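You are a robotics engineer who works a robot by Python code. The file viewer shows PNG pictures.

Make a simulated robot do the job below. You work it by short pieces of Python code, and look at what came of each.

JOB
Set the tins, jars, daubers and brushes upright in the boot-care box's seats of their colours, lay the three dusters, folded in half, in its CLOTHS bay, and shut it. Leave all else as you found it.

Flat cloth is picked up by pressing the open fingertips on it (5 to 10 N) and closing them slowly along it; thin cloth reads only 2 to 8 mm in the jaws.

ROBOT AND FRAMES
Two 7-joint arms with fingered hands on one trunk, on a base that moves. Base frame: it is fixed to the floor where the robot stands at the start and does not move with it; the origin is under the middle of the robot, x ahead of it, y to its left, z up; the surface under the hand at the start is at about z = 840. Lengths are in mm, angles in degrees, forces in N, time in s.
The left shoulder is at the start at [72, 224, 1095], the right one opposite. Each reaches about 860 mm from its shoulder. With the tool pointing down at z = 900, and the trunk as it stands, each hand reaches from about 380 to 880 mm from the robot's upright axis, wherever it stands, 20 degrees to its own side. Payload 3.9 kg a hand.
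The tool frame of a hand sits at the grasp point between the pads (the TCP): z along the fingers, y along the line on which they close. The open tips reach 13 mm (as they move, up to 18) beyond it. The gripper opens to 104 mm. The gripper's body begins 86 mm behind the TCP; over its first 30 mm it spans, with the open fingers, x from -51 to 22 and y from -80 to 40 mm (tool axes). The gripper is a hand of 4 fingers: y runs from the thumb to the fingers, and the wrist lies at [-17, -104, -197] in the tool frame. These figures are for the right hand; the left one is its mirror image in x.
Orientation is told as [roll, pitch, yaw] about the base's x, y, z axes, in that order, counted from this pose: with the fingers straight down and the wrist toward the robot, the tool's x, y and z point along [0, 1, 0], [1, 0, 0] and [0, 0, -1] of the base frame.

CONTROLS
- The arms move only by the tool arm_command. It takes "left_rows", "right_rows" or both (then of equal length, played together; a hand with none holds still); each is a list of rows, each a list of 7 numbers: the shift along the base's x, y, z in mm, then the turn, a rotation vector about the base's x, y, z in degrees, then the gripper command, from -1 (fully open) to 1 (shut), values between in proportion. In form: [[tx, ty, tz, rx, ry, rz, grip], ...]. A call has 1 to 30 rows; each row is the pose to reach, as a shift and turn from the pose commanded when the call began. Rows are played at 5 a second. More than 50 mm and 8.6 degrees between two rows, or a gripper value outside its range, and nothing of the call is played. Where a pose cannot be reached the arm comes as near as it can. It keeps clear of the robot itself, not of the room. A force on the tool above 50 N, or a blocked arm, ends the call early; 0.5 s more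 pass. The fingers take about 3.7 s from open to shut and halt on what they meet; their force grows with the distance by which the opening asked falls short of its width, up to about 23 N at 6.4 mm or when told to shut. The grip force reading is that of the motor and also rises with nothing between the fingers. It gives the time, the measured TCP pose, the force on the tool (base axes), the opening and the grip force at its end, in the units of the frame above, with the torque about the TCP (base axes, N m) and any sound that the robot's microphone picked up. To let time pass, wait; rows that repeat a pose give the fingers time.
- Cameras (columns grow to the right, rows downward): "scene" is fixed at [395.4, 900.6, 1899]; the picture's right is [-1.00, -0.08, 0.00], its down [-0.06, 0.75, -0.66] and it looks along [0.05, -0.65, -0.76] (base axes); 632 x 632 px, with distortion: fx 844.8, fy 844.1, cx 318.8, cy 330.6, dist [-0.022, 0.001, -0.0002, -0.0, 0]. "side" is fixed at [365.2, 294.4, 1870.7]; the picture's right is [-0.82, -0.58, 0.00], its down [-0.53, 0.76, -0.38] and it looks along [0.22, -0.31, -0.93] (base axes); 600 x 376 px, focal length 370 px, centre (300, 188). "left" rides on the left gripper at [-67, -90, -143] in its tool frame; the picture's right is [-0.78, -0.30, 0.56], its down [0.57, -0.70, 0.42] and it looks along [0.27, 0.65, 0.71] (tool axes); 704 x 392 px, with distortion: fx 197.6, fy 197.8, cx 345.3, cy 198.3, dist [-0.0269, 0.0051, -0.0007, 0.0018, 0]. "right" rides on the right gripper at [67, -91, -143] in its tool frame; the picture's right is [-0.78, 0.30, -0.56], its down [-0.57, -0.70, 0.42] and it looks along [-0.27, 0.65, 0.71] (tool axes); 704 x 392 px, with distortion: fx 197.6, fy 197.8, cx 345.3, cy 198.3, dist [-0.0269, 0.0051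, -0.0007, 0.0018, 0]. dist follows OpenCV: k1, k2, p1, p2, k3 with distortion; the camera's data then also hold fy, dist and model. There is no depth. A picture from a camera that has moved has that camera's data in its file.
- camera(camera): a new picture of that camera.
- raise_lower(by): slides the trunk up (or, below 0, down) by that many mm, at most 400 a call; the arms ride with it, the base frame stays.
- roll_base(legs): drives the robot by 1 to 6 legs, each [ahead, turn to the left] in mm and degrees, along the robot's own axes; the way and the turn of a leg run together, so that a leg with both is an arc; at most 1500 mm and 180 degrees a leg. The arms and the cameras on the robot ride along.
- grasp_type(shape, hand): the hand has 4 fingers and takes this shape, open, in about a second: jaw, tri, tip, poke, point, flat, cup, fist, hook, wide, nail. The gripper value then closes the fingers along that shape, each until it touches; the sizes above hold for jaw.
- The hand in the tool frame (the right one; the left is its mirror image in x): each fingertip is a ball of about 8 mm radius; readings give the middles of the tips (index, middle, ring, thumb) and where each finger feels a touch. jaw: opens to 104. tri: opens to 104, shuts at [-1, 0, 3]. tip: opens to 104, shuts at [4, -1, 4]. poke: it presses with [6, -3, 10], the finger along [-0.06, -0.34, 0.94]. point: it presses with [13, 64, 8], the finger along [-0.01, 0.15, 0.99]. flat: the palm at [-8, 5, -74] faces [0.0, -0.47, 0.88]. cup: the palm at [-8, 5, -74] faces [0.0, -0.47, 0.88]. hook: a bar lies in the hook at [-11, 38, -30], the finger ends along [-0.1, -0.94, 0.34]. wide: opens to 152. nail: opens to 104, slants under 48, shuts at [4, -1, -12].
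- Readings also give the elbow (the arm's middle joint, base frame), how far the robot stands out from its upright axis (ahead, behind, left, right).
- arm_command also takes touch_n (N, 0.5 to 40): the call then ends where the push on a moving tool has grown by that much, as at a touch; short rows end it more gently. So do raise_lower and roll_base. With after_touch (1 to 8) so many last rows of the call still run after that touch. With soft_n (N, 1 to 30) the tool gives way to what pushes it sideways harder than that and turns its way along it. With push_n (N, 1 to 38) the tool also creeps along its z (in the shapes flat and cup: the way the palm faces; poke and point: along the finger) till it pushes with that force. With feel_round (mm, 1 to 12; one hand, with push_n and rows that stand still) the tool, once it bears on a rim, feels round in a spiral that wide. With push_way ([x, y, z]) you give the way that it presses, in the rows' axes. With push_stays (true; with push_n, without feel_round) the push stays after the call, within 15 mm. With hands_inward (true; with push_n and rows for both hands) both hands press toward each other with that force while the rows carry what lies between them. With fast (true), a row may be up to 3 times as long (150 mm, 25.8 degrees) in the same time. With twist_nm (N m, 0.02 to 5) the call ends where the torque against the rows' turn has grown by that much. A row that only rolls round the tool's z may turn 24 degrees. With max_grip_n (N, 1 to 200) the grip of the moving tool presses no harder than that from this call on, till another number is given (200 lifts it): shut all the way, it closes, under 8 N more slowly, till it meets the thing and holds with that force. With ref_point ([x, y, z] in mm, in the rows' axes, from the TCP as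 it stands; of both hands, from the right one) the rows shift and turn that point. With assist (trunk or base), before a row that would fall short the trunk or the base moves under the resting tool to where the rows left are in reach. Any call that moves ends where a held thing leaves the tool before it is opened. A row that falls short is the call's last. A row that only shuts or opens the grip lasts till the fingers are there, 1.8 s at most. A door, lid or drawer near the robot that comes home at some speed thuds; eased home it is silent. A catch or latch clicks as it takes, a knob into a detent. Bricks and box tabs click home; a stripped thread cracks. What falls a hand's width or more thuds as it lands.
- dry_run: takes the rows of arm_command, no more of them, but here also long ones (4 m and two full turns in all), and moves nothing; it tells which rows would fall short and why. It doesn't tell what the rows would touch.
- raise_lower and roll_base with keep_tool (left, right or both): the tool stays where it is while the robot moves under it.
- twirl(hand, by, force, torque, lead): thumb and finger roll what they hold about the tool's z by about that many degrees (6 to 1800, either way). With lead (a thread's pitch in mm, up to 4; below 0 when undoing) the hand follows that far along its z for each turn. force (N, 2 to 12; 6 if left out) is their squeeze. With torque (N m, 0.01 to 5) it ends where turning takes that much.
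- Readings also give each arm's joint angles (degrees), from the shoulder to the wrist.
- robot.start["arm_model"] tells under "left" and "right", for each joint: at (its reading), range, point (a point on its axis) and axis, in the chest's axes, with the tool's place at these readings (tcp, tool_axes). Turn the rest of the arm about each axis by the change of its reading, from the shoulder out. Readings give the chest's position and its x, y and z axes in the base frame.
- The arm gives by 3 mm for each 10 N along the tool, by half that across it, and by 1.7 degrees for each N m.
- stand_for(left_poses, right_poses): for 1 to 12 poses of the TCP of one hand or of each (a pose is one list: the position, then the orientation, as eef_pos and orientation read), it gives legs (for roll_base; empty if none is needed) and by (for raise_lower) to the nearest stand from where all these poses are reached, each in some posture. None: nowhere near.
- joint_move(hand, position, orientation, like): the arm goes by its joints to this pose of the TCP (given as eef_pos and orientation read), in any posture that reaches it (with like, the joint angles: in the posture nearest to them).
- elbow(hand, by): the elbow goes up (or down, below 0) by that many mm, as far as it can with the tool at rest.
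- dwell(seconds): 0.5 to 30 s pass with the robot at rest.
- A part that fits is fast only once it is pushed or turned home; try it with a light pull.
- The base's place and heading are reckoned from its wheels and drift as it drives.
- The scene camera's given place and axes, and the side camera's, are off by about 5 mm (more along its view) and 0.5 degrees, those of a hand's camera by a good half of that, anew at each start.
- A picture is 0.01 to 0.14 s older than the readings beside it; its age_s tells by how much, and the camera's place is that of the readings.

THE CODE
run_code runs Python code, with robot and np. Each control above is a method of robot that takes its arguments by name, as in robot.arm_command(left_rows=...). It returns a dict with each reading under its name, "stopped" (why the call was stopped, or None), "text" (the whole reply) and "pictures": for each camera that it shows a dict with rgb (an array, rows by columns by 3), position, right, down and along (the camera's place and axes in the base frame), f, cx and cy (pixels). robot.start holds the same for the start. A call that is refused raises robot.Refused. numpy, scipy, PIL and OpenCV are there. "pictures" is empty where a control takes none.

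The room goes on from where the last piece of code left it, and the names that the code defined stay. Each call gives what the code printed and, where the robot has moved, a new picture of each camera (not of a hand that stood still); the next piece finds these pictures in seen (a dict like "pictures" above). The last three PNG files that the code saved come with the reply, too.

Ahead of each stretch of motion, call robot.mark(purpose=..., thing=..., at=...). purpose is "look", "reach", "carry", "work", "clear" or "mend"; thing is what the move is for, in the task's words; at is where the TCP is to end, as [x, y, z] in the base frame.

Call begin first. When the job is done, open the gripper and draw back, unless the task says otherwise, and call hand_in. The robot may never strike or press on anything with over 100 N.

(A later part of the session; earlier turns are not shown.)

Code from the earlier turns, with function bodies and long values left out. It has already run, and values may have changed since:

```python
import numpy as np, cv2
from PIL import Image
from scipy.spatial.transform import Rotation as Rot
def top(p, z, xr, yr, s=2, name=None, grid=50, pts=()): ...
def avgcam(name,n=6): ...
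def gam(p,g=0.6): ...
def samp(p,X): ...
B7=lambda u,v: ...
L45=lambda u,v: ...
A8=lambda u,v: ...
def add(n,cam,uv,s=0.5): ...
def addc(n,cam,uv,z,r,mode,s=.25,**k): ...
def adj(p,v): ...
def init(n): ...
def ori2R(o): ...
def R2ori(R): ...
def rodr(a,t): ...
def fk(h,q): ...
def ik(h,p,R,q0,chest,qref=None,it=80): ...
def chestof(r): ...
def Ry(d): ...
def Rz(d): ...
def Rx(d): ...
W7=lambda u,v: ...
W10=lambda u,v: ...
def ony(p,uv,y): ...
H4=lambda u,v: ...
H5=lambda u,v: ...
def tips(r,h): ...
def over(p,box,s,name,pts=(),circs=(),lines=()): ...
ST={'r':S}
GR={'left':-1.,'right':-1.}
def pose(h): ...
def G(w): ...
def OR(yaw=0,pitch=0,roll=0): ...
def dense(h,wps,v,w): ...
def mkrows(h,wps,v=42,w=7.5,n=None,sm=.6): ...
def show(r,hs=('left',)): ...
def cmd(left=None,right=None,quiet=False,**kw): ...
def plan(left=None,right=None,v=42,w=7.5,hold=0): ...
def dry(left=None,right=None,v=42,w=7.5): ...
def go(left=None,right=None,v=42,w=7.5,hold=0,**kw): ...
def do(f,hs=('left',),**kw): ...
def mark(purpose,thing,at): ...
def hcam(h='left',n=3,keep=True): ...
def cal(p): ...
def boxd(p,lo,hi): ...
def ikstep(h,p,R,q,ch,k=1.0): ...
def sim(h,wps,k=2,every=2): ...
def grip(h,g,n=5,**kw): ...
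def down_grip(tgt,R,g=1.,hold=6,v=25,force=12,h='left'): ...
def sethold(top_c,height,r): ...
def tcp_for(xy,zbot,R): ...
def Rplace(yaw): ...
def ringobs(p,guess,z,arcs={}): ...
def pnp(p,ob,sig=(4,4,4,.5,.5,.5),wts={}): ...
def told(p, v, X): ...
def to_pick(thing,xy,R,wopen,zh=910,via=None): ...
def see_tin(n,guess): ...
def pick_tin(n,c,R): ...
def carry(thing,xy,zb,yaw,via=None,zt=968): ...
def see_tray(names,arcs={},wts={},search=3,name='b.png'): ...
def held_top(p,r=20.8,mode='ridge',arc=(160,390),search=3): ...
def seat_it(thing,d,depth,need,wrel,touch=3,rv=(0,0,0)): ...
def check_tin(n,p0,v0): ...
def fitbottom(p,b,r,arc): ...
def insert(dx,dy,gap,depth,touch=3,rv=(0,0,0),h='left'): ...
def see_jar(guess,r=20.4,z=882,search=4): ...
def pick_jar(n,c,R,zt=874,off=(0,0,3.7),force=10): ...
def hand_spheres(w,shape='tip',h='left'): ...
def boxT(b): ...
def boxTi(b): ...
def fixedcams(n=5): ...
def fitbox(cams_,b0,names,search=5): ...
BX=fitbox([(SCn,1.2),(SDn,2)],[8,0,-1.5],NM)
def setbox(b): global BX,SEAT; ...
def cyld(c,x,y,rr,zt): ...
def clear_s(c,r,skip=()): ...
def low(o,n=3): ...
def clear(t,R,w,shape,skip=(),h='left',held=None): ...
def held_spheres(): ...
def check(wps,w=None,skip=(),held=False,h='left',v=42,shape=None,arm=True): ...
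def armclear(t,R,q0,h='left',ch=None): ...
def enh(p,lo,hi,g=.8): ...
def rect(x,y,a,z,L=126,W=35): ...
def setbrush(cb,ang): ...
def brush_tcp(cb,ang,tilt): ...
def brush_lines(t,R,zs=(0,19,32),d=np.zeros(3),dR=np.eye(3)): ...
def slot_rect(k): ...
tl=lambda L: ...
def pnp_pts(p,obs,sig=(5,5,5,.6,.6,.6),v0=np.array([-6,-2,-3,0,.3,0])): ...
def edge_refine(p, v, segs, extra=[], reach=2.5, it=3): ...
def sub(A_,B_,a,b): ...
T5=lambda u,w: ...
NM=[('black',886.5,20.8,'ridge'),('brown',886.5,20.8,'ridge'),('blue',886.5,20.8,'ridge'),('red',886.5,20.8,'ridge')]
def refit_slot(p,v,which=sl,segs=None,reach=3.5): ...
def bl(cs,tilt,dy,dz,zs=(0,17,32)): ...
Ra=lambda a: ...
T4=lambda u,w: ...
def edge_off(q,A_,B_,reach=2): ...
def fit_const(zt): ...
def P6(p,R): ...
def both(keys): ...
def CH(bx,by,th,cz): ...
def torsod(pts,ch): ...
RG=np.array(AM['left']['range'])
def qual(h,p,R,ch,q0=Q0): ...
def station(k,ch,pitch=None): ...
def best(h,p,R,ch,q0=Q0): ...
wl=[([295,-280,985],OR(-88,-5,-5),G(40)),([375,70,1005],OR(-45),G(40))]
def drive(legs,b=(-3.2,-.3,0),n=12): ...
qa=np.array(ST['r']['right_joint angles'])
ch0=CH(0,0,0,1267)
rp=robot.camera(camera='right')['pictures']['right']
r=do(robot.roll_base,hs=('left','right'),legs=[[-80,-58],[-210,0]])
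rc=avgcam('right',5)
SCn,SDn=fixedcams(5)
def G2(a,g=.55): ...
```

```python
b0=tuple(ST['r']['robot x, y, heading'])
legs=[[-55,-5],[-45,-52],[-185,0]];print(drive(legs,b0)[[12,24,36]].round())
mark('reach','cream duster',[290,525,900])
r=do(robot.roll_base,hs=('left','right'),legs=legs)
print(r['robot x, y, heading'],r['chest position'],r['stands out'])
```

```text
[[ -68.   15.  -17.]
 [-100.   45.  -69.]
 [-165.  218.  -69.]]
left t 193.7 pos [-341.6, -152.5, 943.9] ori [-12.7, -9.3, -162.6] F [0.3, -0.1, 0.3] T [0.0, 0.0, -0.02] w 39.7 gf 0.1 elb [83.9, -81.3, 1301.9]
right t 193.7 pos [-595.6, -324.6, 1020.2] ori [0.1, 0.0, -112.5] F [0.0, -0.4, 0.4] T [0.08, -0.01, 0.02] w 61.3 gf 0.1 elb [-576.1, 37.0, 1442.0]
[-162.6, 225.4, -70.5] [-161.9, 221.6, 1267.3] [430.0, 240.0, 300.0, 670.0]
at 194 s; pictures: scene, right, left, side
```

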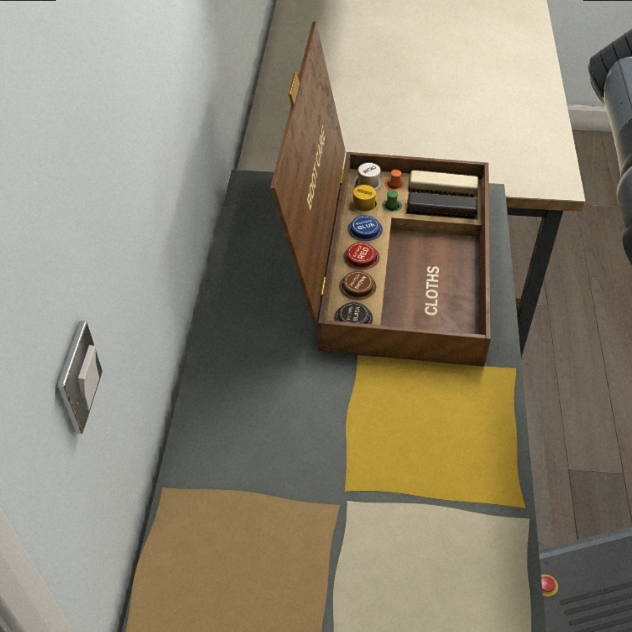

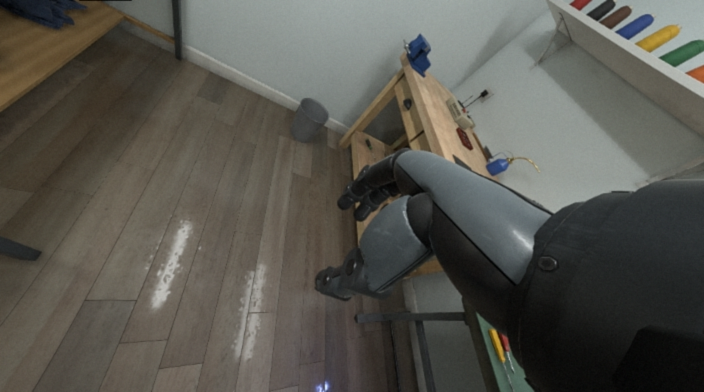

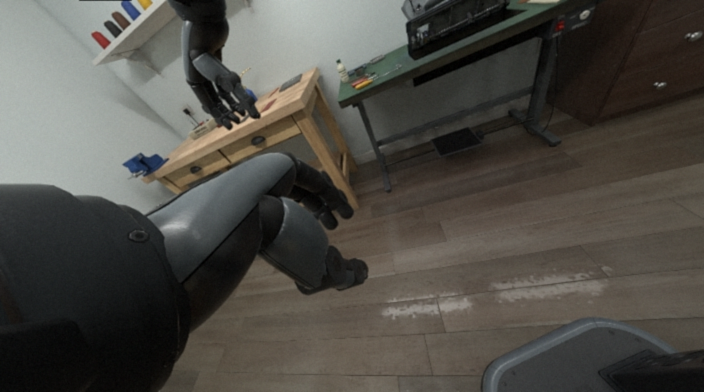

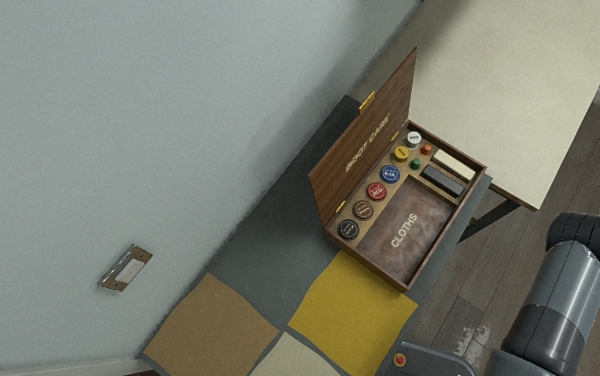

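```python
SCn,SDn=fixedcams(7)
b=fitbox([(SCn,1.2)],BX,NM);print(b,BX)
T_=boxT(BX)
L=[T_(rect(0,0,0,0,1,1)*0+np.array([[188,-403,910],[453,-403,910],[453,32,910],[188,32,910],[188,-403,910]],float)),T_(np.array([[196,-267,873.6],[357,-267,873.6],[357,24,873.6]],float)),T_(np.array([[196,-267,848],[357,-267,848],[357,24,848],[196,24,848],[196,-267,848]],float))]
over(gam(SCn,.7),(300,130,520,380),4.5,'a.png',lines=L)
over(gam(SDn,.7),(310,100,500,300),5.5,'b.png',lines=L)
print(T_(np.array([[196,-267,848],[357,-267,848],[357,24,848],[196,24,848]],float)).round(1))
def C2W(p):
    c,Rc=chestof(ST['r']);q=Rc@np.array([p[0],p[1],0.])+c;q[2]=p[2];return q
def HD():return ST['r']['robot x, y, heading'][2]
wl=[(C2W([410,-90,975]),OR(HD()-55,-3,-4),G(40)),(C2W([465,110,988]),OR(HD()-25),G(40)),(C2W([467,282,990]),OR(HD()-3),G(40))]
check(wl,w=40);sim('left',wl,every=3)
```

```text
black [416.9 -11.9  20.8] 9.4
brown [413.6 -84.3  20.8] 10.0
blue [ 408.7 -225.3   21. ] 10.0
red [ 412.5 -154.9   20.8] 9.8
box [8.96, 8.13, -2.14] [-0.  -0.1  0.5  0.9  0.3 -1.  -0.9  0.1]
[ 9.   8.1 -2.1] [ 8.9  8.1 -2.2]
[[ 201.9 -254.1  848. ]
 [ 362.8 -260.2  848. ]
 [ 373.7   30.6  848. ]
 [ 212.8   36.7  848. ]]
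17 rows; hand {'front': (63.7, 14), 'tray2': (122.2, 13), 'table': (133.0, 12), 'tray': (138.2, 16)} arm {'lid': (214.5, 12), 'front': (231.1, 14)} 
0 [-332. -154.  945.] [ 100.    9. -114.   96.   24.    1.   85.] 0.0 elb [  94.  -81. 1304.] wr [-188. -167. 1115.] shelf 442.0
3 [-222. -174.  960.] [  98.   29. -114.  115.   22.  -17.   89.] 0.0 elb [ 189.  -55. 1326.] wr [ -96. -139. 1141.] shelf 410.0
6 [-101. -193.  975.] [  98.   47. -117.  128.   22.  -30.   92.] 0.0 elb [ 264.   -2. 1348.] wr [ -11. -116. 1165.] shelf 423.0
9 [  23. -185.  983.] [  97.   67. -121.  137.   22.  -37.   91.] 0.0 elb [ 323.   79. 1358.] wr [  74.  -89. 1178.] shelf 453.0
12 [ 144. -164.  989.] [  94.   87. -124.  141.   24.  -40.   88.] 0.0 elb [ 353.  176. 1358.] wr [ 159.  -59. 1185.] shelf 448.0
15 [ 251. -127.  990.] [  88.  104. -123.  140.   25.  -39.   83.] 0.0 elb [ 350.  264. 1355.] wr [ 240.  -22. 1186.] shelf 447.0
16 [ 260. -124.  990.] [  87.  105. -121.  140.   26.  -38.   83.] 0.0 elb [ 349.  270. 1354.] wr [ 246.  -19. 1187.] shelf 448.0
at 194 s; pictures: scene, side, a.png, b.png
```

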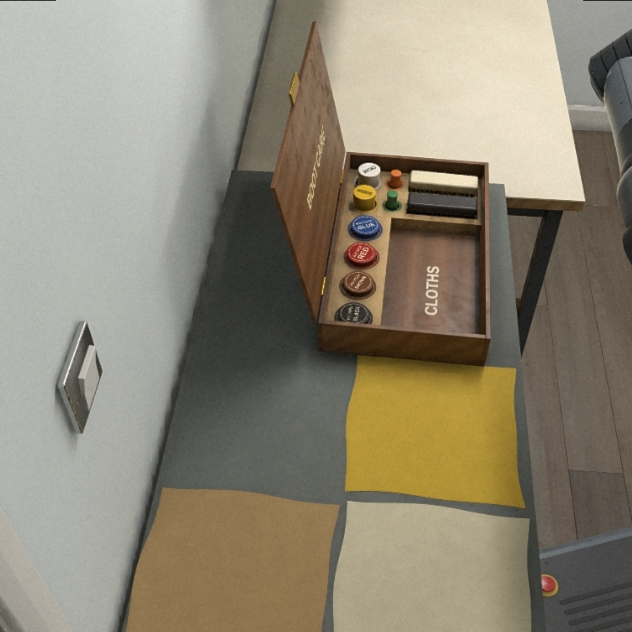

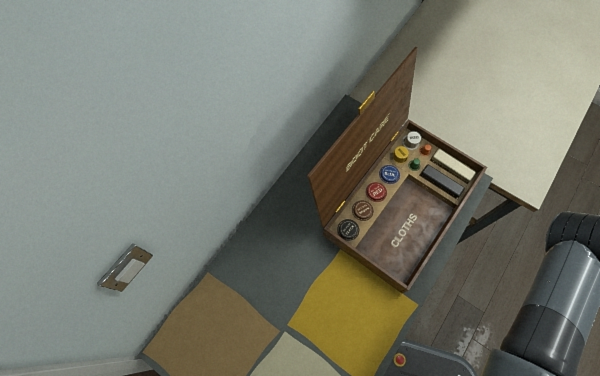

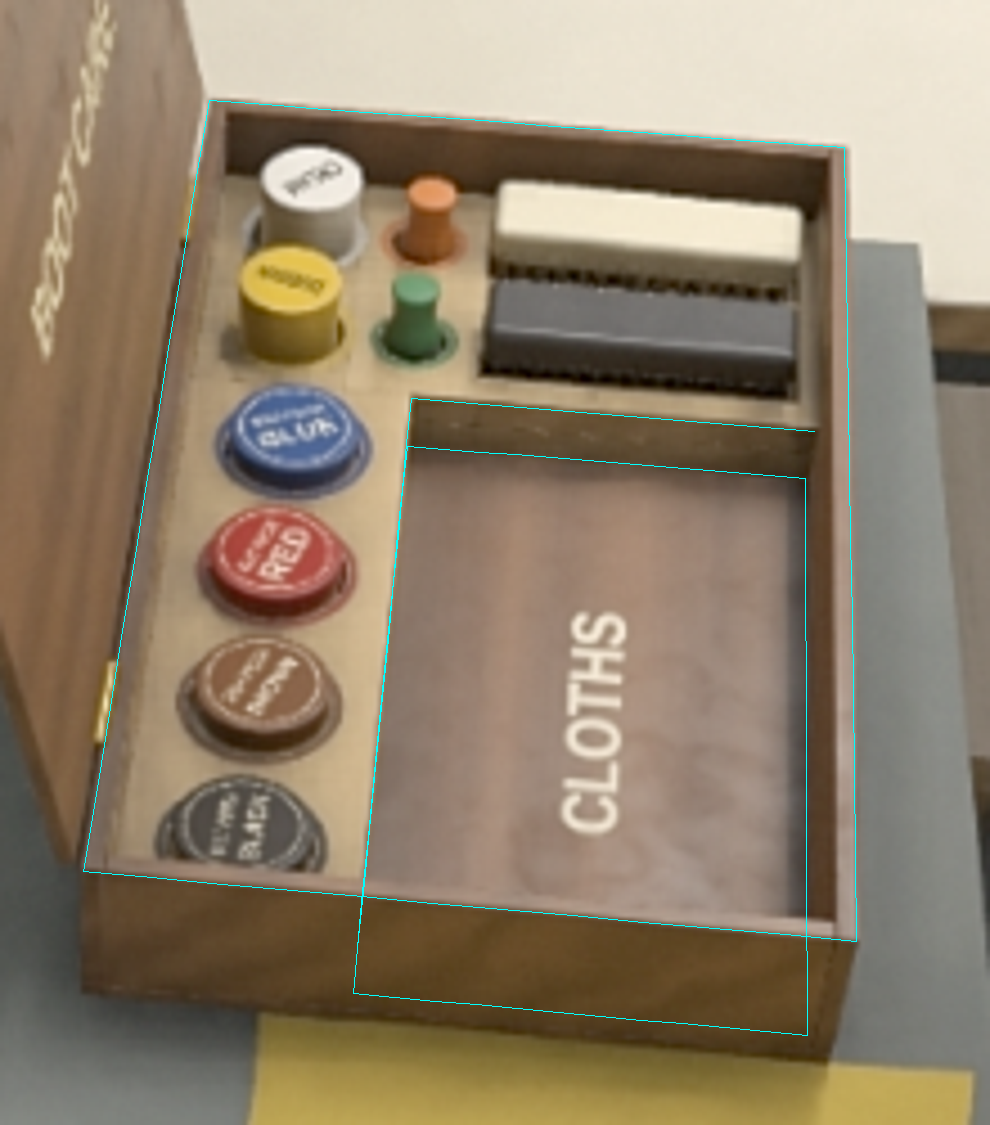

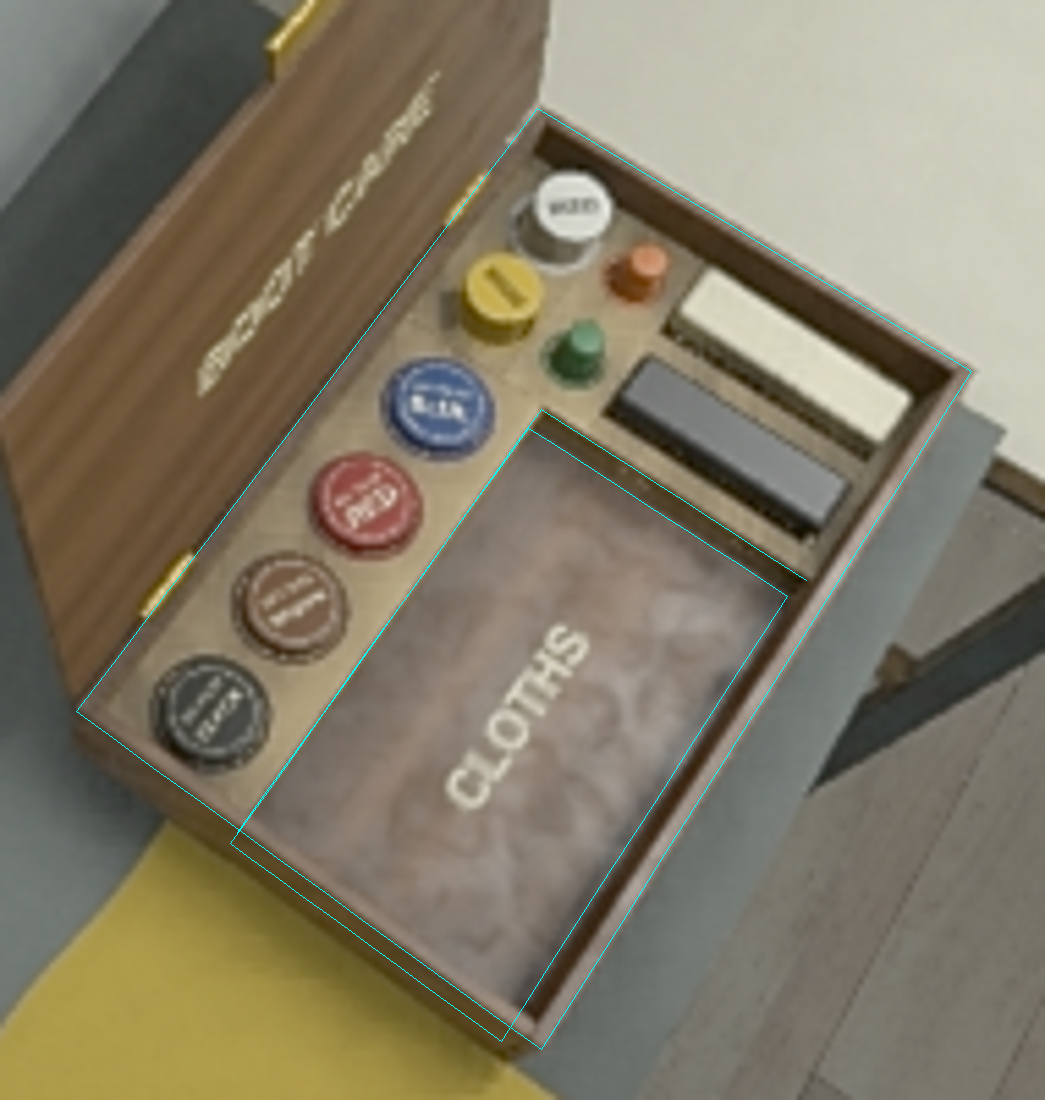

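```python
wl=[(C2W([420,-90,965]),OR(HD()-55,-3,-4),G(40)),(C2W([475,110,975]),OR(HD()-25),G(40)),(C2W([470,282,975]),OR(HD()-3),G(40))]
ok,m=check(wl,w=40)
if ok and m>35:
    mark('reach','cream duster',wl[-1][0])
    r=go(left=wl,v=46,w=8);print(r['left_joint angles'],r['chest position'])
ch=chestof(ST['r'])
for tg in([460,82,975],[470,-50,975]):
    b=best('right',C2W(tg),OR(HD()-3),ch);print(tg,round(b[0]),b[1].round())
    qa=np.array(ST['r']['right_joint angles']);P_=[]
    for s in np.linspace(0,1,9):
        t_,R_,pts,_=fk('right',qa*(1-s)+b[1]*s);P_.append(t_);print('  ',(t_+[0,0,ch[0][2]]).round(),R_[:,2].round(2),'wr',(pts[6]+[0,0,ch[0][2]]).round(),'elb',(pts[3]+[0,0,ch[0][2]]).round())
```

```text
17 rows; hand {'front': (49.5, 14), 'tray2': (106.8, 13), 'table': (119.5, 12), 'tray': (126.6, 16)} arm {'lid': (205.6, 13), 'front': (216.6, 14)} 
left t 197.3 pos [260.4, -126.5, 975.3] ori [-0.2, 0.1, -73.3] F [0.1, 0.2, 0.0] T [-0.04, 0.01, -0.01] w 39.7 gf 0.0 elb [352.0, 259.0, 1352.9]
[88.8, 102.6, -126.1, 137.9, 22.0, -37.0, 87.1] [-161.9, 221.8, 1267.3]
[460, 82, 975] 25 [ 79.  31. -93. 119.  38. -89. 115.]
   [ 370. -592. 1021.] [ 0.  0. -1.] wr [ 305. -556. 1174.] elb [  36. -452. 1443.]
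   [ 492. -464. 1026.] [ 0.5  0.5 -0.7] wr [ 368. -487. 1139.] elb [  63. -485. 1393.]
   [ 579. -378. 1070.] [ 0.8  0.6 -0.1] wr [ 423. -412. 1126.] elb [ 103. -502. 1345.]
   [ 632. -323. 1097.] [0.9 0.1 0.3] wr [ 466. -335. 1126.] elb [ 153. -502. 1303.]
   [ 657. -264. 1086.] [ 0.9 -0.3  0.1] wr [ 494. -255. 1129.] elb [ 207. -485. 1269.]
   [ 652. -180. 1052.] [ 0.8 -0.5 -0.4] wr [ 504. -170. 1132.] elb [ 262. -451. 1246.]
   [ 613.  -78. 1017.] [ 0.5 -0.4 -0.8] wr [ 490.  -82. 1133.] elb [ 310. -402. 1235.]
   [545.  17. 992.] [ 0.2 -0.1 -1. ] wr [ 451.    0. 1132.] elb [ 348. -342. 1233.]
   [461.  81. 975.] [-0. -0. -1.] wr [ 388.   68. 1128.] elb [ 372. -274. 1239.]
[470, -50, 975] 16 [ 22.  29. -51. 127.   2. -99.  65.]
   [ 370. -592. 1021.] [ 0.  0. -1.] wr [ 305. -556. 1174.] elb [  36. -452. 1443.]
   [ 475. -453. 1003.] [ 0.4  0.5 -0.8] wr [ 359. -479. 1124.] elb [  69. -485. 1395.]
   [ 544. -348. 1033.] [ 0.7  0.7 -0.2] wr [ 396. -400. 1097.] elb [ 100. -504. 1340.]
   [ 585. -291. 1068.] [0.9 0.4 0.3] wr [ 420. -326. 1086.] elb [ 130. -508. 1281.]
   [ 601. -267. 1076.] [ 0.9 -0.1  0.4] wr [ 432. -261. 1086.] elb [ 155. -499. 1221.]
   [ 596. -242. 1051.] [ 0.8 -0.6  0.1] wr [ 436. -205. 1090.] elb [ 176. -475. 1163.]
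   [ 570. -196. 1011.] [ 0.6 -0.6 -0.5] wr [ 430. -154. 1097.] elb [ 191. -438. 1110.]
   [ 526. -127.  980.] [ 0.3 -0.4 -0.9] wr [ 418. -107. 1109.] elb [ 199. -391. 1065.]
   [470. -50. 975.] [ 0. -0. -1.] wr [ 398.  -63. 1128.] elb [ 202. -335. 1031.]
at 197 s; pictures: scene, left, side
```

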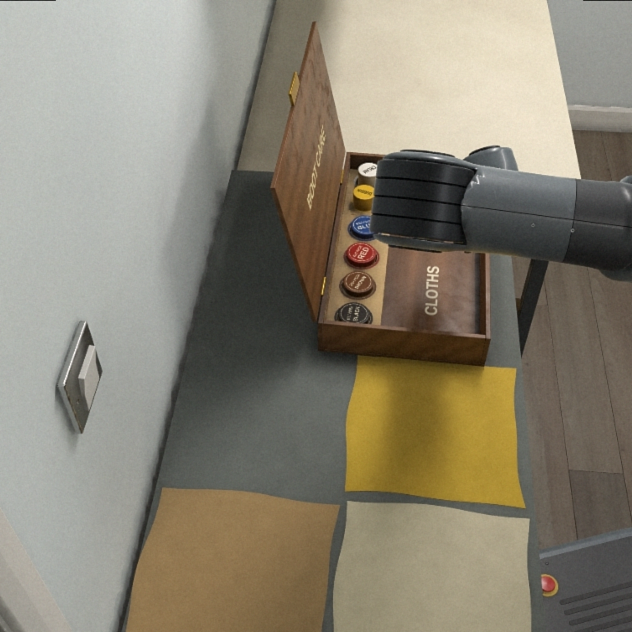

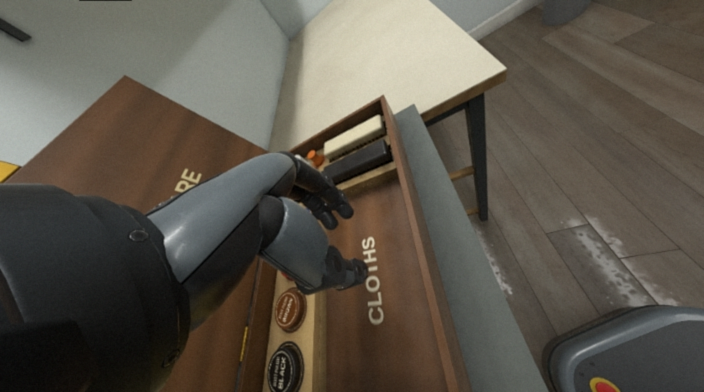

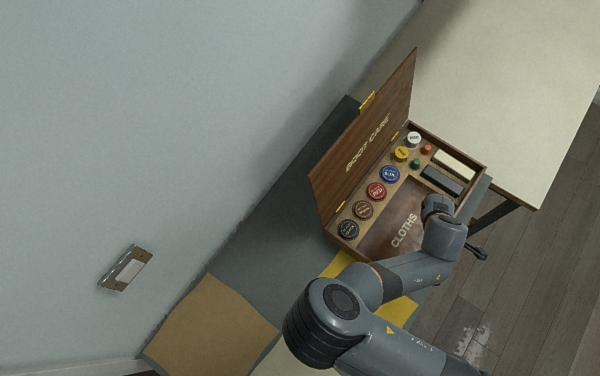

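```python
def path_pts(keys,step=40):
    out=[]
    for (a,pa),(b,pb) in zip(keys[:-1],keys[1:]):
        a=np.array(a,float);b=np.array(b,float);n=int(max(np.linalg.norm(b-a)/step,abs(pb-pa)/7))+1
        for s in np.linspace(0,1,n+1)[1:]:out.append((a*(1-s)+b*s,pa*(1-s)+pb*s))
    return out
cyc=[([290,428,975],0),([290,428,852],0),([290,428,1040],0),([250,-115,1040],10),([225,-115,965],10),([325,-118,885],20),([335,-118,980],15),([290,170,960],0),([290,170,852],0),([290,170,1040],0),([250,-115,1040],10),([225,-115,965],10),([325,-118,885],20),([335,-118,980],15),([400,200,980],0),([548,428,930],0),([548,428,852],0),([548,428,1020],0),([380,200,1040],0),([250,-115,1040],10),([225,-115,965],10),([325,-118,885],20)]
def simc(h,q,ch,cyc,k=1,verbose=False):
    s=1 if h=='left' else -1;worst=(1e9,);
    for i in range(len(cyc)-1):
        for c,pt in path_pts(cyc[i:i+2]):
            q,e,pts=ikstep(h,c+[0,s*97,0],OR(0,pt),q,ch,k)
            mg=min(np.minimum(q-RG[:,0],RG[:,1]-q).min(),torsod(pts,ch)/2,(pts[3][2]-940)/2)-e
            if mg<worst[0]:worst=(round(mg,1),i,q.round(),round(e,1),round(torsod(pts,ch)))
        if verbose:print(cyc[i+1],q.round(),round(e,1),'elb',pts[3].round(),'torso',round(torsod(pts,ch)))
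    return worst
for hd in(0,3,6):
  ch=CH(-162,222,hd,1267)
  print('hd',hd,'left',simc('left',np.array(ST['r']['left_joint angles']),ch,cyc))
  for q0 in([79,31,-93,119,38,-89,115],[50,20,-75,119,10,-95,95],[100,35,-110,119,45,-70,120]):
    q,e,_=ik('right',np.array([290,331,975.]),OR(0),q0,ch,it=10);print('  ',q.round(),simc('right',q,ch,cyc))
ch=CH(-162,222,3,1267)
simc('left',np.array(ST['r']['left_joint angles']),ch,cyc,verbose=True)
simc('right',np.array([79,31,-93,119,38,-89,115.]),ch,cyc,verbose=True)
```

```text
hd 0 left (np.float64(-82.3), 2, array([  95.,   97., -115.,  143.,   38.,  -58.,   91.]), np.float64(83.3), 203)
   [ 80.  27. -93. 116.  39. -88. 114.] (np.float64(-1141.7), 17, array([ -65.,  -22., -146.,    3., -151., -114.,  171.]), np.float64(1128.1), -27)
   [  52.   18.  -74.  112.   17. -101.   91.] (np.float64(-1013.0), 16, array([ 169.,  -22.,  136.,    3.,  163., -114., -171.]), np.float64(1014.0), 22)
   [  99.   26. -106.  118.   49.  -75.  126.] (np.float64(-792.5), 17, array([ -25.,  146.,   17.,  143.,  -26.,  -53., -171.]), np.float64(793.5), 165)
hd 3 left (np.float64(-56.6), 2, array([  96.,   91., -114.,  143.,   40.,  -58.,   92.]), np.float64(57.6), 195)
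   [ 79.  30. -93. 119.  39. -89. 115.] (np.float64(-128.8), 2, array([ 62., 110., -79., 143.,  48., -58.,  83.]), np.float64(129.8), 223)
   [  50.   21.  -73.  115.   17. -102.   92.] (np.float64(-66.5), 2, array([  1.,  72., -15., 143.,  42., -86.,  64.]), np.float64(67.5), 194)
   [  99.   29. -107.  120.   49.  -75.  127.] (np.float64(-126.2), 2, array([  94.,  109., -115.,  143.,   44.,  -58.,   83.]), np.float64(127.2), 222)
hd 6 left (np.float64(-32.2), 2, array([  97.,   85., -113.,  143.,   41.,  -57.,   93.]), np.float64(33.2), 187)
   [ 78.  34. -93. 121.  38. -90. 117.] (np.float64(-164.9), 2, array([ 60., 119., -79., 143.,  48., -54.,  83.]), np.float64(165.9), 234)
   [  49.   24.  -72.  117.   16. -103.   93.] (np.float64(-80.8), 2, array([ -8.,  70.,  -6., 143.,  40., -87.,  62.]), np.float64(81.8), 199)
   [  98.   33. -108.  123.   49.  -76.  129.] (np.float64(-157.0), 2, array([  94.,  118., -117.,  143.,   43.,  -58.,   80.]), np.float64(158.0), 232)
([290, 428, 852], 0) [  67.   86. -121.  120.   -6.  -34.  113.] 0.0 elb [  15.  718. 1295.] torso 228
([290, 428, 1040], 0) [  93.  111. -118.  143.   41.  -43.   72.] 19.8 elb [ -88.  724. 1361.] torso 222
([250, -115, 1040], 10) [106.   4. -89.  94.  74. -79. 112.] 0.0 elb [ 185.  341. 1336.] torso 158
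([225, -115, 965], 10) [101.  -1. -96.  94.  67. -75. 119.] 0.0 elb [ 183.  327. 1302.] torso 138
([325, -118, 885], 20) [ 89. -12. -99.  56.  77. -64.  90.] 0.0 elb [ 163.  299. 1229.] torso 148
([335, -118, 980], 15) [ 99.  -4. -93.  69.  76. -70.  95.] 0.0 elb [ 181.  321. 1287.] torso 167
([290, 170, 960], 0) [  93.   51. -115.  134.   32.  -68.  120.] 0.0 elb [ 165.  588. 1330.] torso 170
([290, 170, 852], 0) [  79.   42. -120.  119.   18.  -66.  125.] 0.0 elb [ 177.  569. 1250.] torso 170
([290, 170, 1040], 0) [  98.   58. -105.  140.   45.  -72.  112.] 0.0 elb [ 143.  609. 1362.] torso 166
([250, -115, 1040], 10) [104.   4. -88.  94.  72. -80. 112.] 0.0 elb [ 187.  343. 1329.] torso 159
([225, -115, 965], 10) [100.  -1. -95.  93.  66. -76. 119.] 0.0 elb [ 185.  329. 1295.] torso 138
([325, -118, 885], 20) [ 88. -12. -98.  56.  76. -64.  90.] 0.0 elb [ 162.  300. 1226.] torso 148
([335, -118, 980], 15) [ 98.  -4. -92.  69.  75. -71.  95.] 0.0 elb [ 181.  322. 1283.] torso 168
([400, 200, 980], 0) [  90.   54. -107.  118.   41.  -58.  102.] 0.0 elb [ 158.  601. 1324.] torso 232
([548, 428, 930], 0) [  83.   57. -112.   79.   63.  -26.   64.] 0.0 elb [ 145.  624. 1294.] torso 257
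([548, 428, 852], 0) [  73.   49. -111.   68.   55.  -20.   69.] 0.0 elb [ 154.  606. 1238.] torso 249
([548, 428, 1020], 0) [  91.   64. -108.   86.   73.  -34.   54.] 0.0 elb [ 127.  638. 1338.] torso 258
([380, 200, 1040], 0) [  94.   60. -102.  126.   48.  -63.   98.] 0.0 elb [ 141.  618. 1351.] torso 217
([250, -115, 1040], 10) [103.   3. -87.  94.  71. -81. 111.] 0.0 elb [ 188.  344. 1324.] torso 159
([225, -115, 965], 10) [ 99.  -1. -95.  93.  65. -77. 118.] 0.0 elb [ 185.  331. 1290.] torso 138
([325, -118, 885], 20) [ 88. -12. -98.  56.  75. -65.  90.] 0.0 elb [ 162.  301. 1223.] torso 148
([290, 428, 852], 0) [  70.   23. -104.  105.   26.  -80.  119.] 0.0 elb [ 210.  -10. 1177.] torso 172
([290, 428, 1040], 0) [ 82.  33. -85. 123.  46. -94. 112.] 0.0 elb [ 226.  -34. 1264.] torso 172
([250, -115, 1040], 10) [ 56. 133. -82. 138.  86. -33.  29.] 0.0 elb [-132. -241. 1413.] torso 265
([225, -115, 965], 10) [ 49. 129. -94. 137.  58. -21.  48.] 0.0 elb [-112. -250. 1404.] torso 274
([325, -118, 885], 20) [ 51.  98. -88. 109.  76. -36.  36.] 0.0 elb [  11. -272. 1312.] torso 303
([335, -118, 980], 15) [ 57. 109. -83. 118.  82. -40.  32.] 0.0 elb [ -29. -271. 1353.] torso 298
([290, 170, 960], 0) [ 49.  82. -84. 143.  19. -68.  96.] 6.0 elb [  63. -255. 1258.] torso 158
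([290, 170, 852], 0) [ 40.  71. -89. 128.   3. -62. 102.] 0.0 elb [  71. -238. 1194.] torso 155
([290, 170, 1040], 0) [ 55.  92. -73. 143.  37. -70.  91.] 84.7 elb [  42. -263. 1305.] torso 195
([250, -115, 1040], 10) [ 43. 134. -71. 138.  89. -29.  30.] 0.0 elb [-121. -231. 1433.] torso 257
([225, -115, 965], 10) [ 37. 129. -83. 137.  55. -17.  53.] 0.0 elb [-100. -245. 1417.] torso 271
([325, -118, 885], 20) [ 39.  97. -73. 109.  75. -39.  35.] 0.0 elb [   3. -276. 1300.] torso 306
([335, -118, 980], 15) [ 43. 109. -68. 117.  83. -41.  32.] 0.0 elb [ -30. -272. 1351.] torso 298
([400, 200, 980], 0) [ 51.  66. -69. 124.  33. -71.  82.] 0.0 elb [ 117. -213. 1214.] torso 225
([548, 428, 930], 0) [ 72.  10. -77.  53.  39. -61.  74.] 0.0 elb [ 207.   61. 1181.] torso 182
([548, 428, 852], 0) [ 68.  -1. -83.  33.  39. -49.  73.] 0.0 elb [ 180.  107. 1153.] torso 156
([548, 428, 1020], 0) [ 77.  15. -71.  62.  43. -70.  71.] 0.0 elb [ 220.   43. 1217.] torso 197
([380, 200, 1040], 0) [ 51.  70. -60. 132.  40. -78.  80.] 0.0 elb [ 109. -223. 1229.] torso 213
([250, -115, 1040], 10) [ 32. 137. -61. 137.  93. -24.  29.] 0.0 elb [-109. -219. 1452.] torso 249
([225, -115, 965], 10) [ 26. 130. -75. 136.  52. -14.  59.] 0.0 elb [ -90. -239. 1428.] torso 267
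([325, -118, 885], 20) [ 26.  95. -58. 108.  74. -42.  33.] 0.0 elb [  -6. -279. 1285.] torso 307
at 197 s; pictures: none, as the robot has not moved
```

```python
ch=chestof(ST['r']);tg=C2W([468,60,975]);Rt=OR(HD()-3)
q,e,_=ik('right',tg,Rt,[58,26,-80,118,24,-96,100],ch,it=10);print(q.round(),e)
mark('reach','cream duster',tg)
try:
    r=do(robot.joint_move,hs=('right','left'),hand='right',position=tg.round(1).tolist(),orientation=[float(x) for x in R2ori(Rt)],like=q.round(1).tolist())
    print(r['right_joint angles'],r['chest position'])
except robot.Refused as ex:print('refused',ex)
```

```text
[ 58.  30. -78. 119.  25. -97.  99.] 1.9454005725870539e-13
right t 201.9 pos [51.1, -199.3, 975.7] ori [-0.1, -0.1, -73.4] F [-0.2, -0.3, 0.4] T [0.09, -0.02, 0.02] w 61.3 gf 0.1 elb [-332.0, -187.9, 1136.0]
left t 201.9 pos [260.7, -126.9, 975.3] ori [-0.2, 0.1, -73.4] F [0.3, -0.1, 0.3] T [0.03, 0.04, -0.03] w 39.7 gf 0.1 elb [351.9, 257.9, 1354.1]
[55.8, 29.3, -76.4, 118.5, 22.9, -97.9, 96.5] [-161.6, 221.9, 1267.6]
at 202 s; pictures: scene, right, side
```

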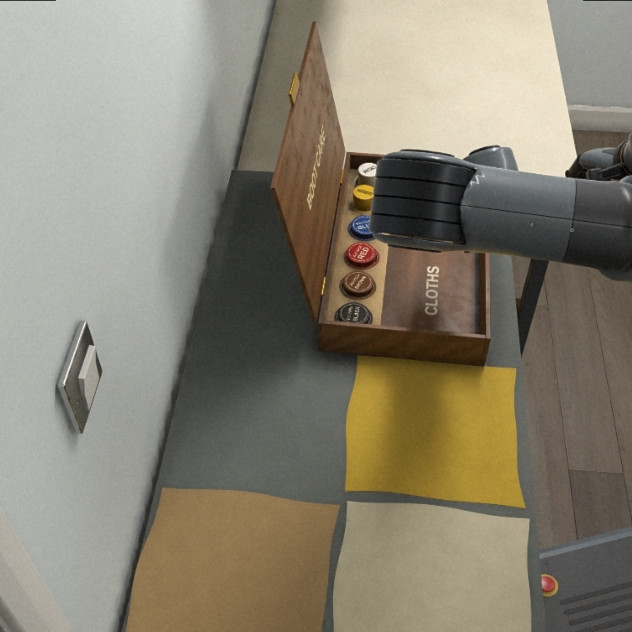

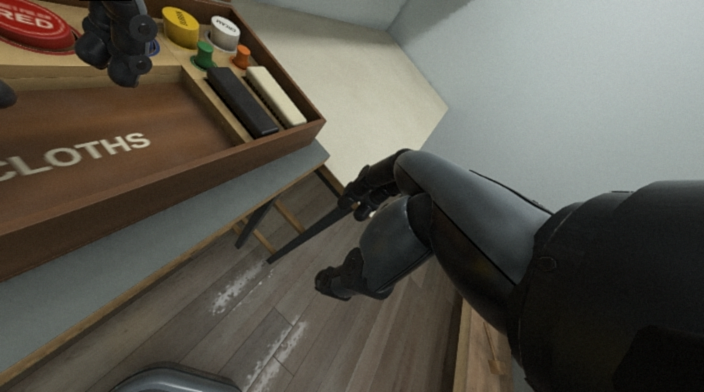

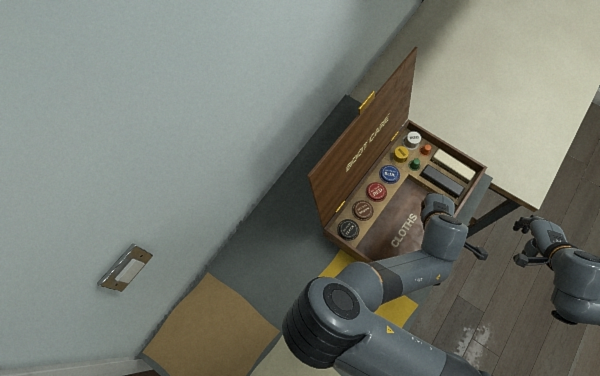

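```python
def dry2(keys,hd=None,half=97,roll=0,yaw=0,show_=True):
    c=np.array(ST['r']['chest position']);c[2]=0;dR=Rz(HD()-hd) if hd is not None else np.eye(3);out={}
    for h,s in(('left',1),('right',-1)):
        p0,R0_=pose(h);rows=[]
        for cc,pt in keys:
            p=c+dR@(np.array(cc,float)+[0,s*half,0]-c);R=dR@OR(-s*yaw,pt,-s*roll)
            rows.append(list(p-p0)+list(Rot.from_matrix(R@R0_.T).as_rotvec(degrees=True))+[GR[h]])
        out[h+'_rows']=np.round(rows,2).tolist()
    r=robot.dry_run(**out);return r['text'].split('\n')[0] if show_ else r
for half in(100,95,90,85,80,75):print(half,dry2([([295,428,900],0),([295,428,852],0)],3,half))
c1=[([295,428,852],0),([300,428,990],5),([340,300,1030],10),([340,0,1035],10),([300,-115,1010],12),([230,-115,965],12),([325,-118,885],20),([335,-118,980],15),([330,170,960],5),([295,170,852],0),([300,170,990],8),([340,0,1035],10),([230,-115,965],12),([325,-118,885],20)]
c2=[([555,428,900],0),([555,428,852],0),([555,428,980],0),([400,250,1030],5),([340,0,1035],10),([230,-115,965],12),([325,-118,885],20)]
for hd in(0,3,6):print(hd,dry2(c1,hd),'\n  ',dry2(c2,hd))
```

```text
100 every row is in reach
95 every row is in reach
90 every row is in reach
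85 every row is in reach
80 every row is in reach
75 every row is in reach
0 every row is in reach 
   right hand would fall short: row 2 (row 2: the arm is stretched; short by 21.0 mm and 0.0 degrees; another posture of the arm reaches the last pose; with assist the robot looks for a place from which the rows are in reach)
3 every row is in reach 
   every row is in reach
6 left hand would fall short: row 7, 14 (row 7: the arm would meet the robot's body; short by 21.0 mm and 1.0 degrees; the last pose is in reach with the trunk moved by -150.0 mm; with assist the robot looks for a place from which the rows are in reach) 
   left hand would fall short: row 7 (row 7: the arm would meet the robot's body; short by 30.0 mm and 2.0 degrees; the last pose is in reach with the trunk moved by -150.0 mm; with assist the robot looks for a place from which the rows are in reach)
at 202 s; pictures: scene, side
```

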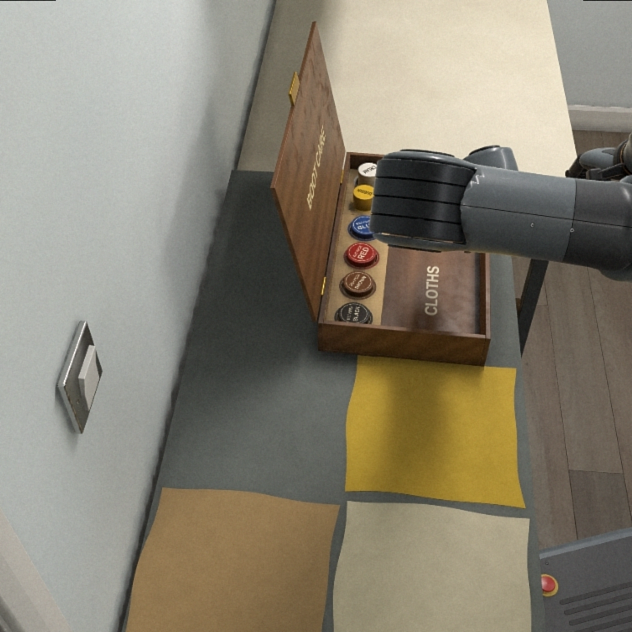

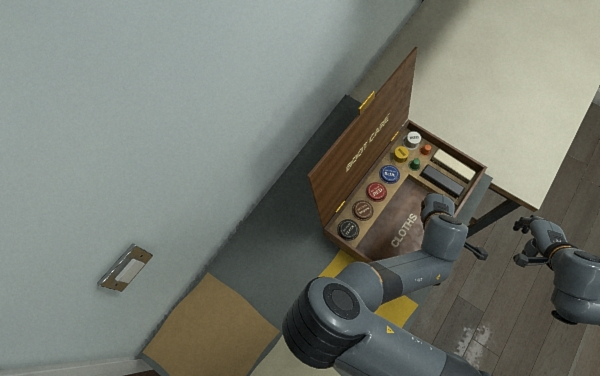

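```python
mark('reach','cream duster',[290,525,975])
r=do(robot.roll_base,hs=('left','right'),legs=[[0,round(2.0-HD(),1)]])
print(r['robot x, y, heading'],r['chest position'],r['chest axes'])
SCn,SDn=fixedcams(5);lf=hcam('left',5);rc=hcam('right',5)
over(gam(SCn,.7),(200,200,632,632),2.5,'a.png',pts=list(tips(r,'left'))+list(tips(r,'right')))
over(gam(SDn,.7),(120,180,420,376),4,'b.png',pts=list(tips(r,'left'))+list(tips(r,'right')))
```

```text
left t 205.4 pos [295.3, 524.2, 975.4] ori [-0.3, 0.1, -0.5] F [0.1, 0.4, 0.0] T [-0.05, 0.0, -0.03] w 39.7 gf 0.1 elb [-46.0, 723.9, 1353.0]
right t 205.4 pos [303.8, 302.7, 974.6] ori [-0.1, -0.1, -0.4] F [0.0, -0.5, 0.4] T [0.07, 0.04, 0.04] w 61.3 gf 0.0 elb [181.0, -61.1, 1135.1]
[-163.7, 222.9, 2.3] [-161.6, 222.5, 1267.4] [[0.9991, 0.0435, 0.0001], [-0.0435, 0.9991, -0.0005], [-0.0001, 0.0005, 1.0]]
at 205 s; pictures: scene, right, left, side, a.png, b.png
```

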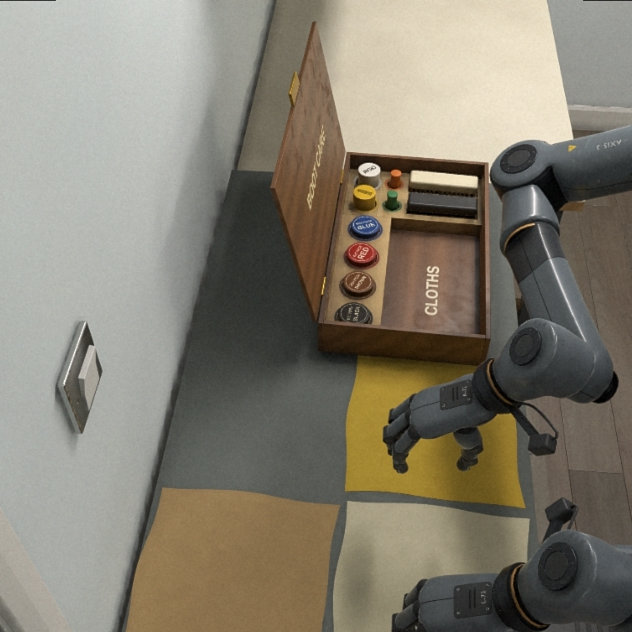

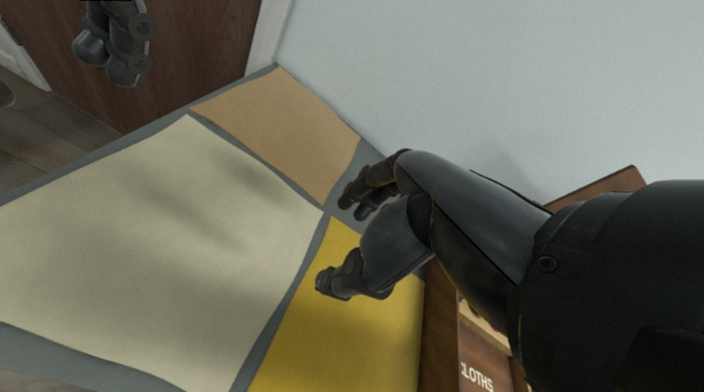

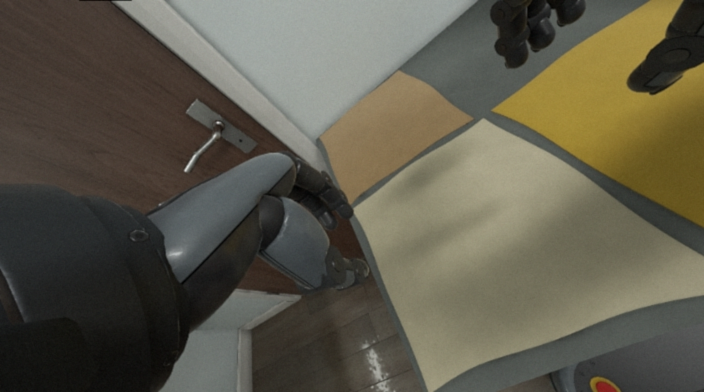

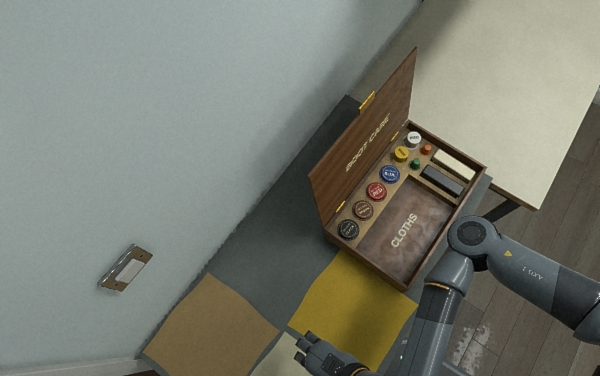

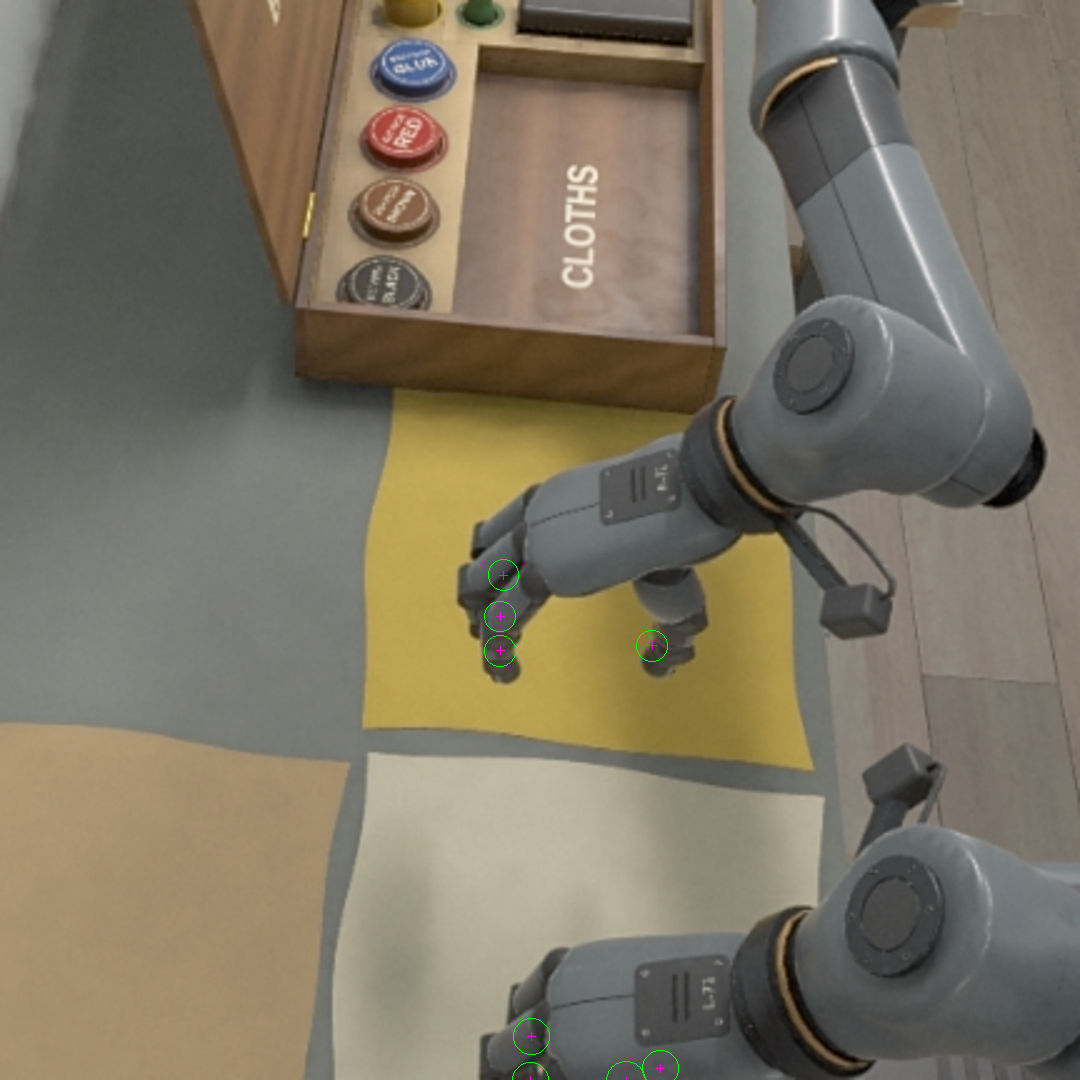

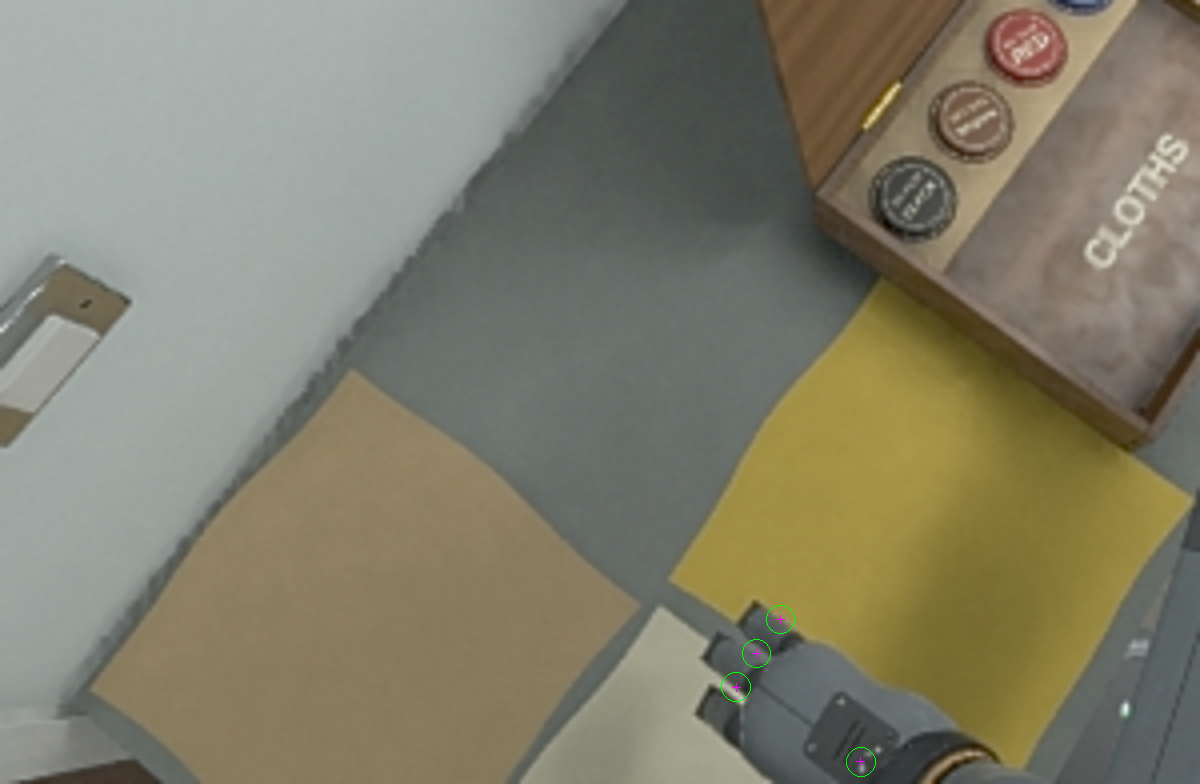

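```python
CW={'w_br':(407.3,303),'w_fr':(152.5,309.5),'t_br':(671,302.5),'t_fr':(416.5,309.5),'t_bl':(675.5,553.5),'y_bl':(411.5,287),'y_fl':(157.5,293.5)}
top(gam(lf,.7),844,(100,720),(200,620),s=2,name='a.png',pts=list(CW.values()))
top(gam(rc,.7),844,(100,720),(200,620),s=2,name='b.png',pts=list(CW.values()))
top(gam(SDn,.7),841,(100,720),(200,620),s=2,name='c.png',pts=list(CW.values()))
```

```text
at 205 s; pictures: a.png, b.png, c.png
```

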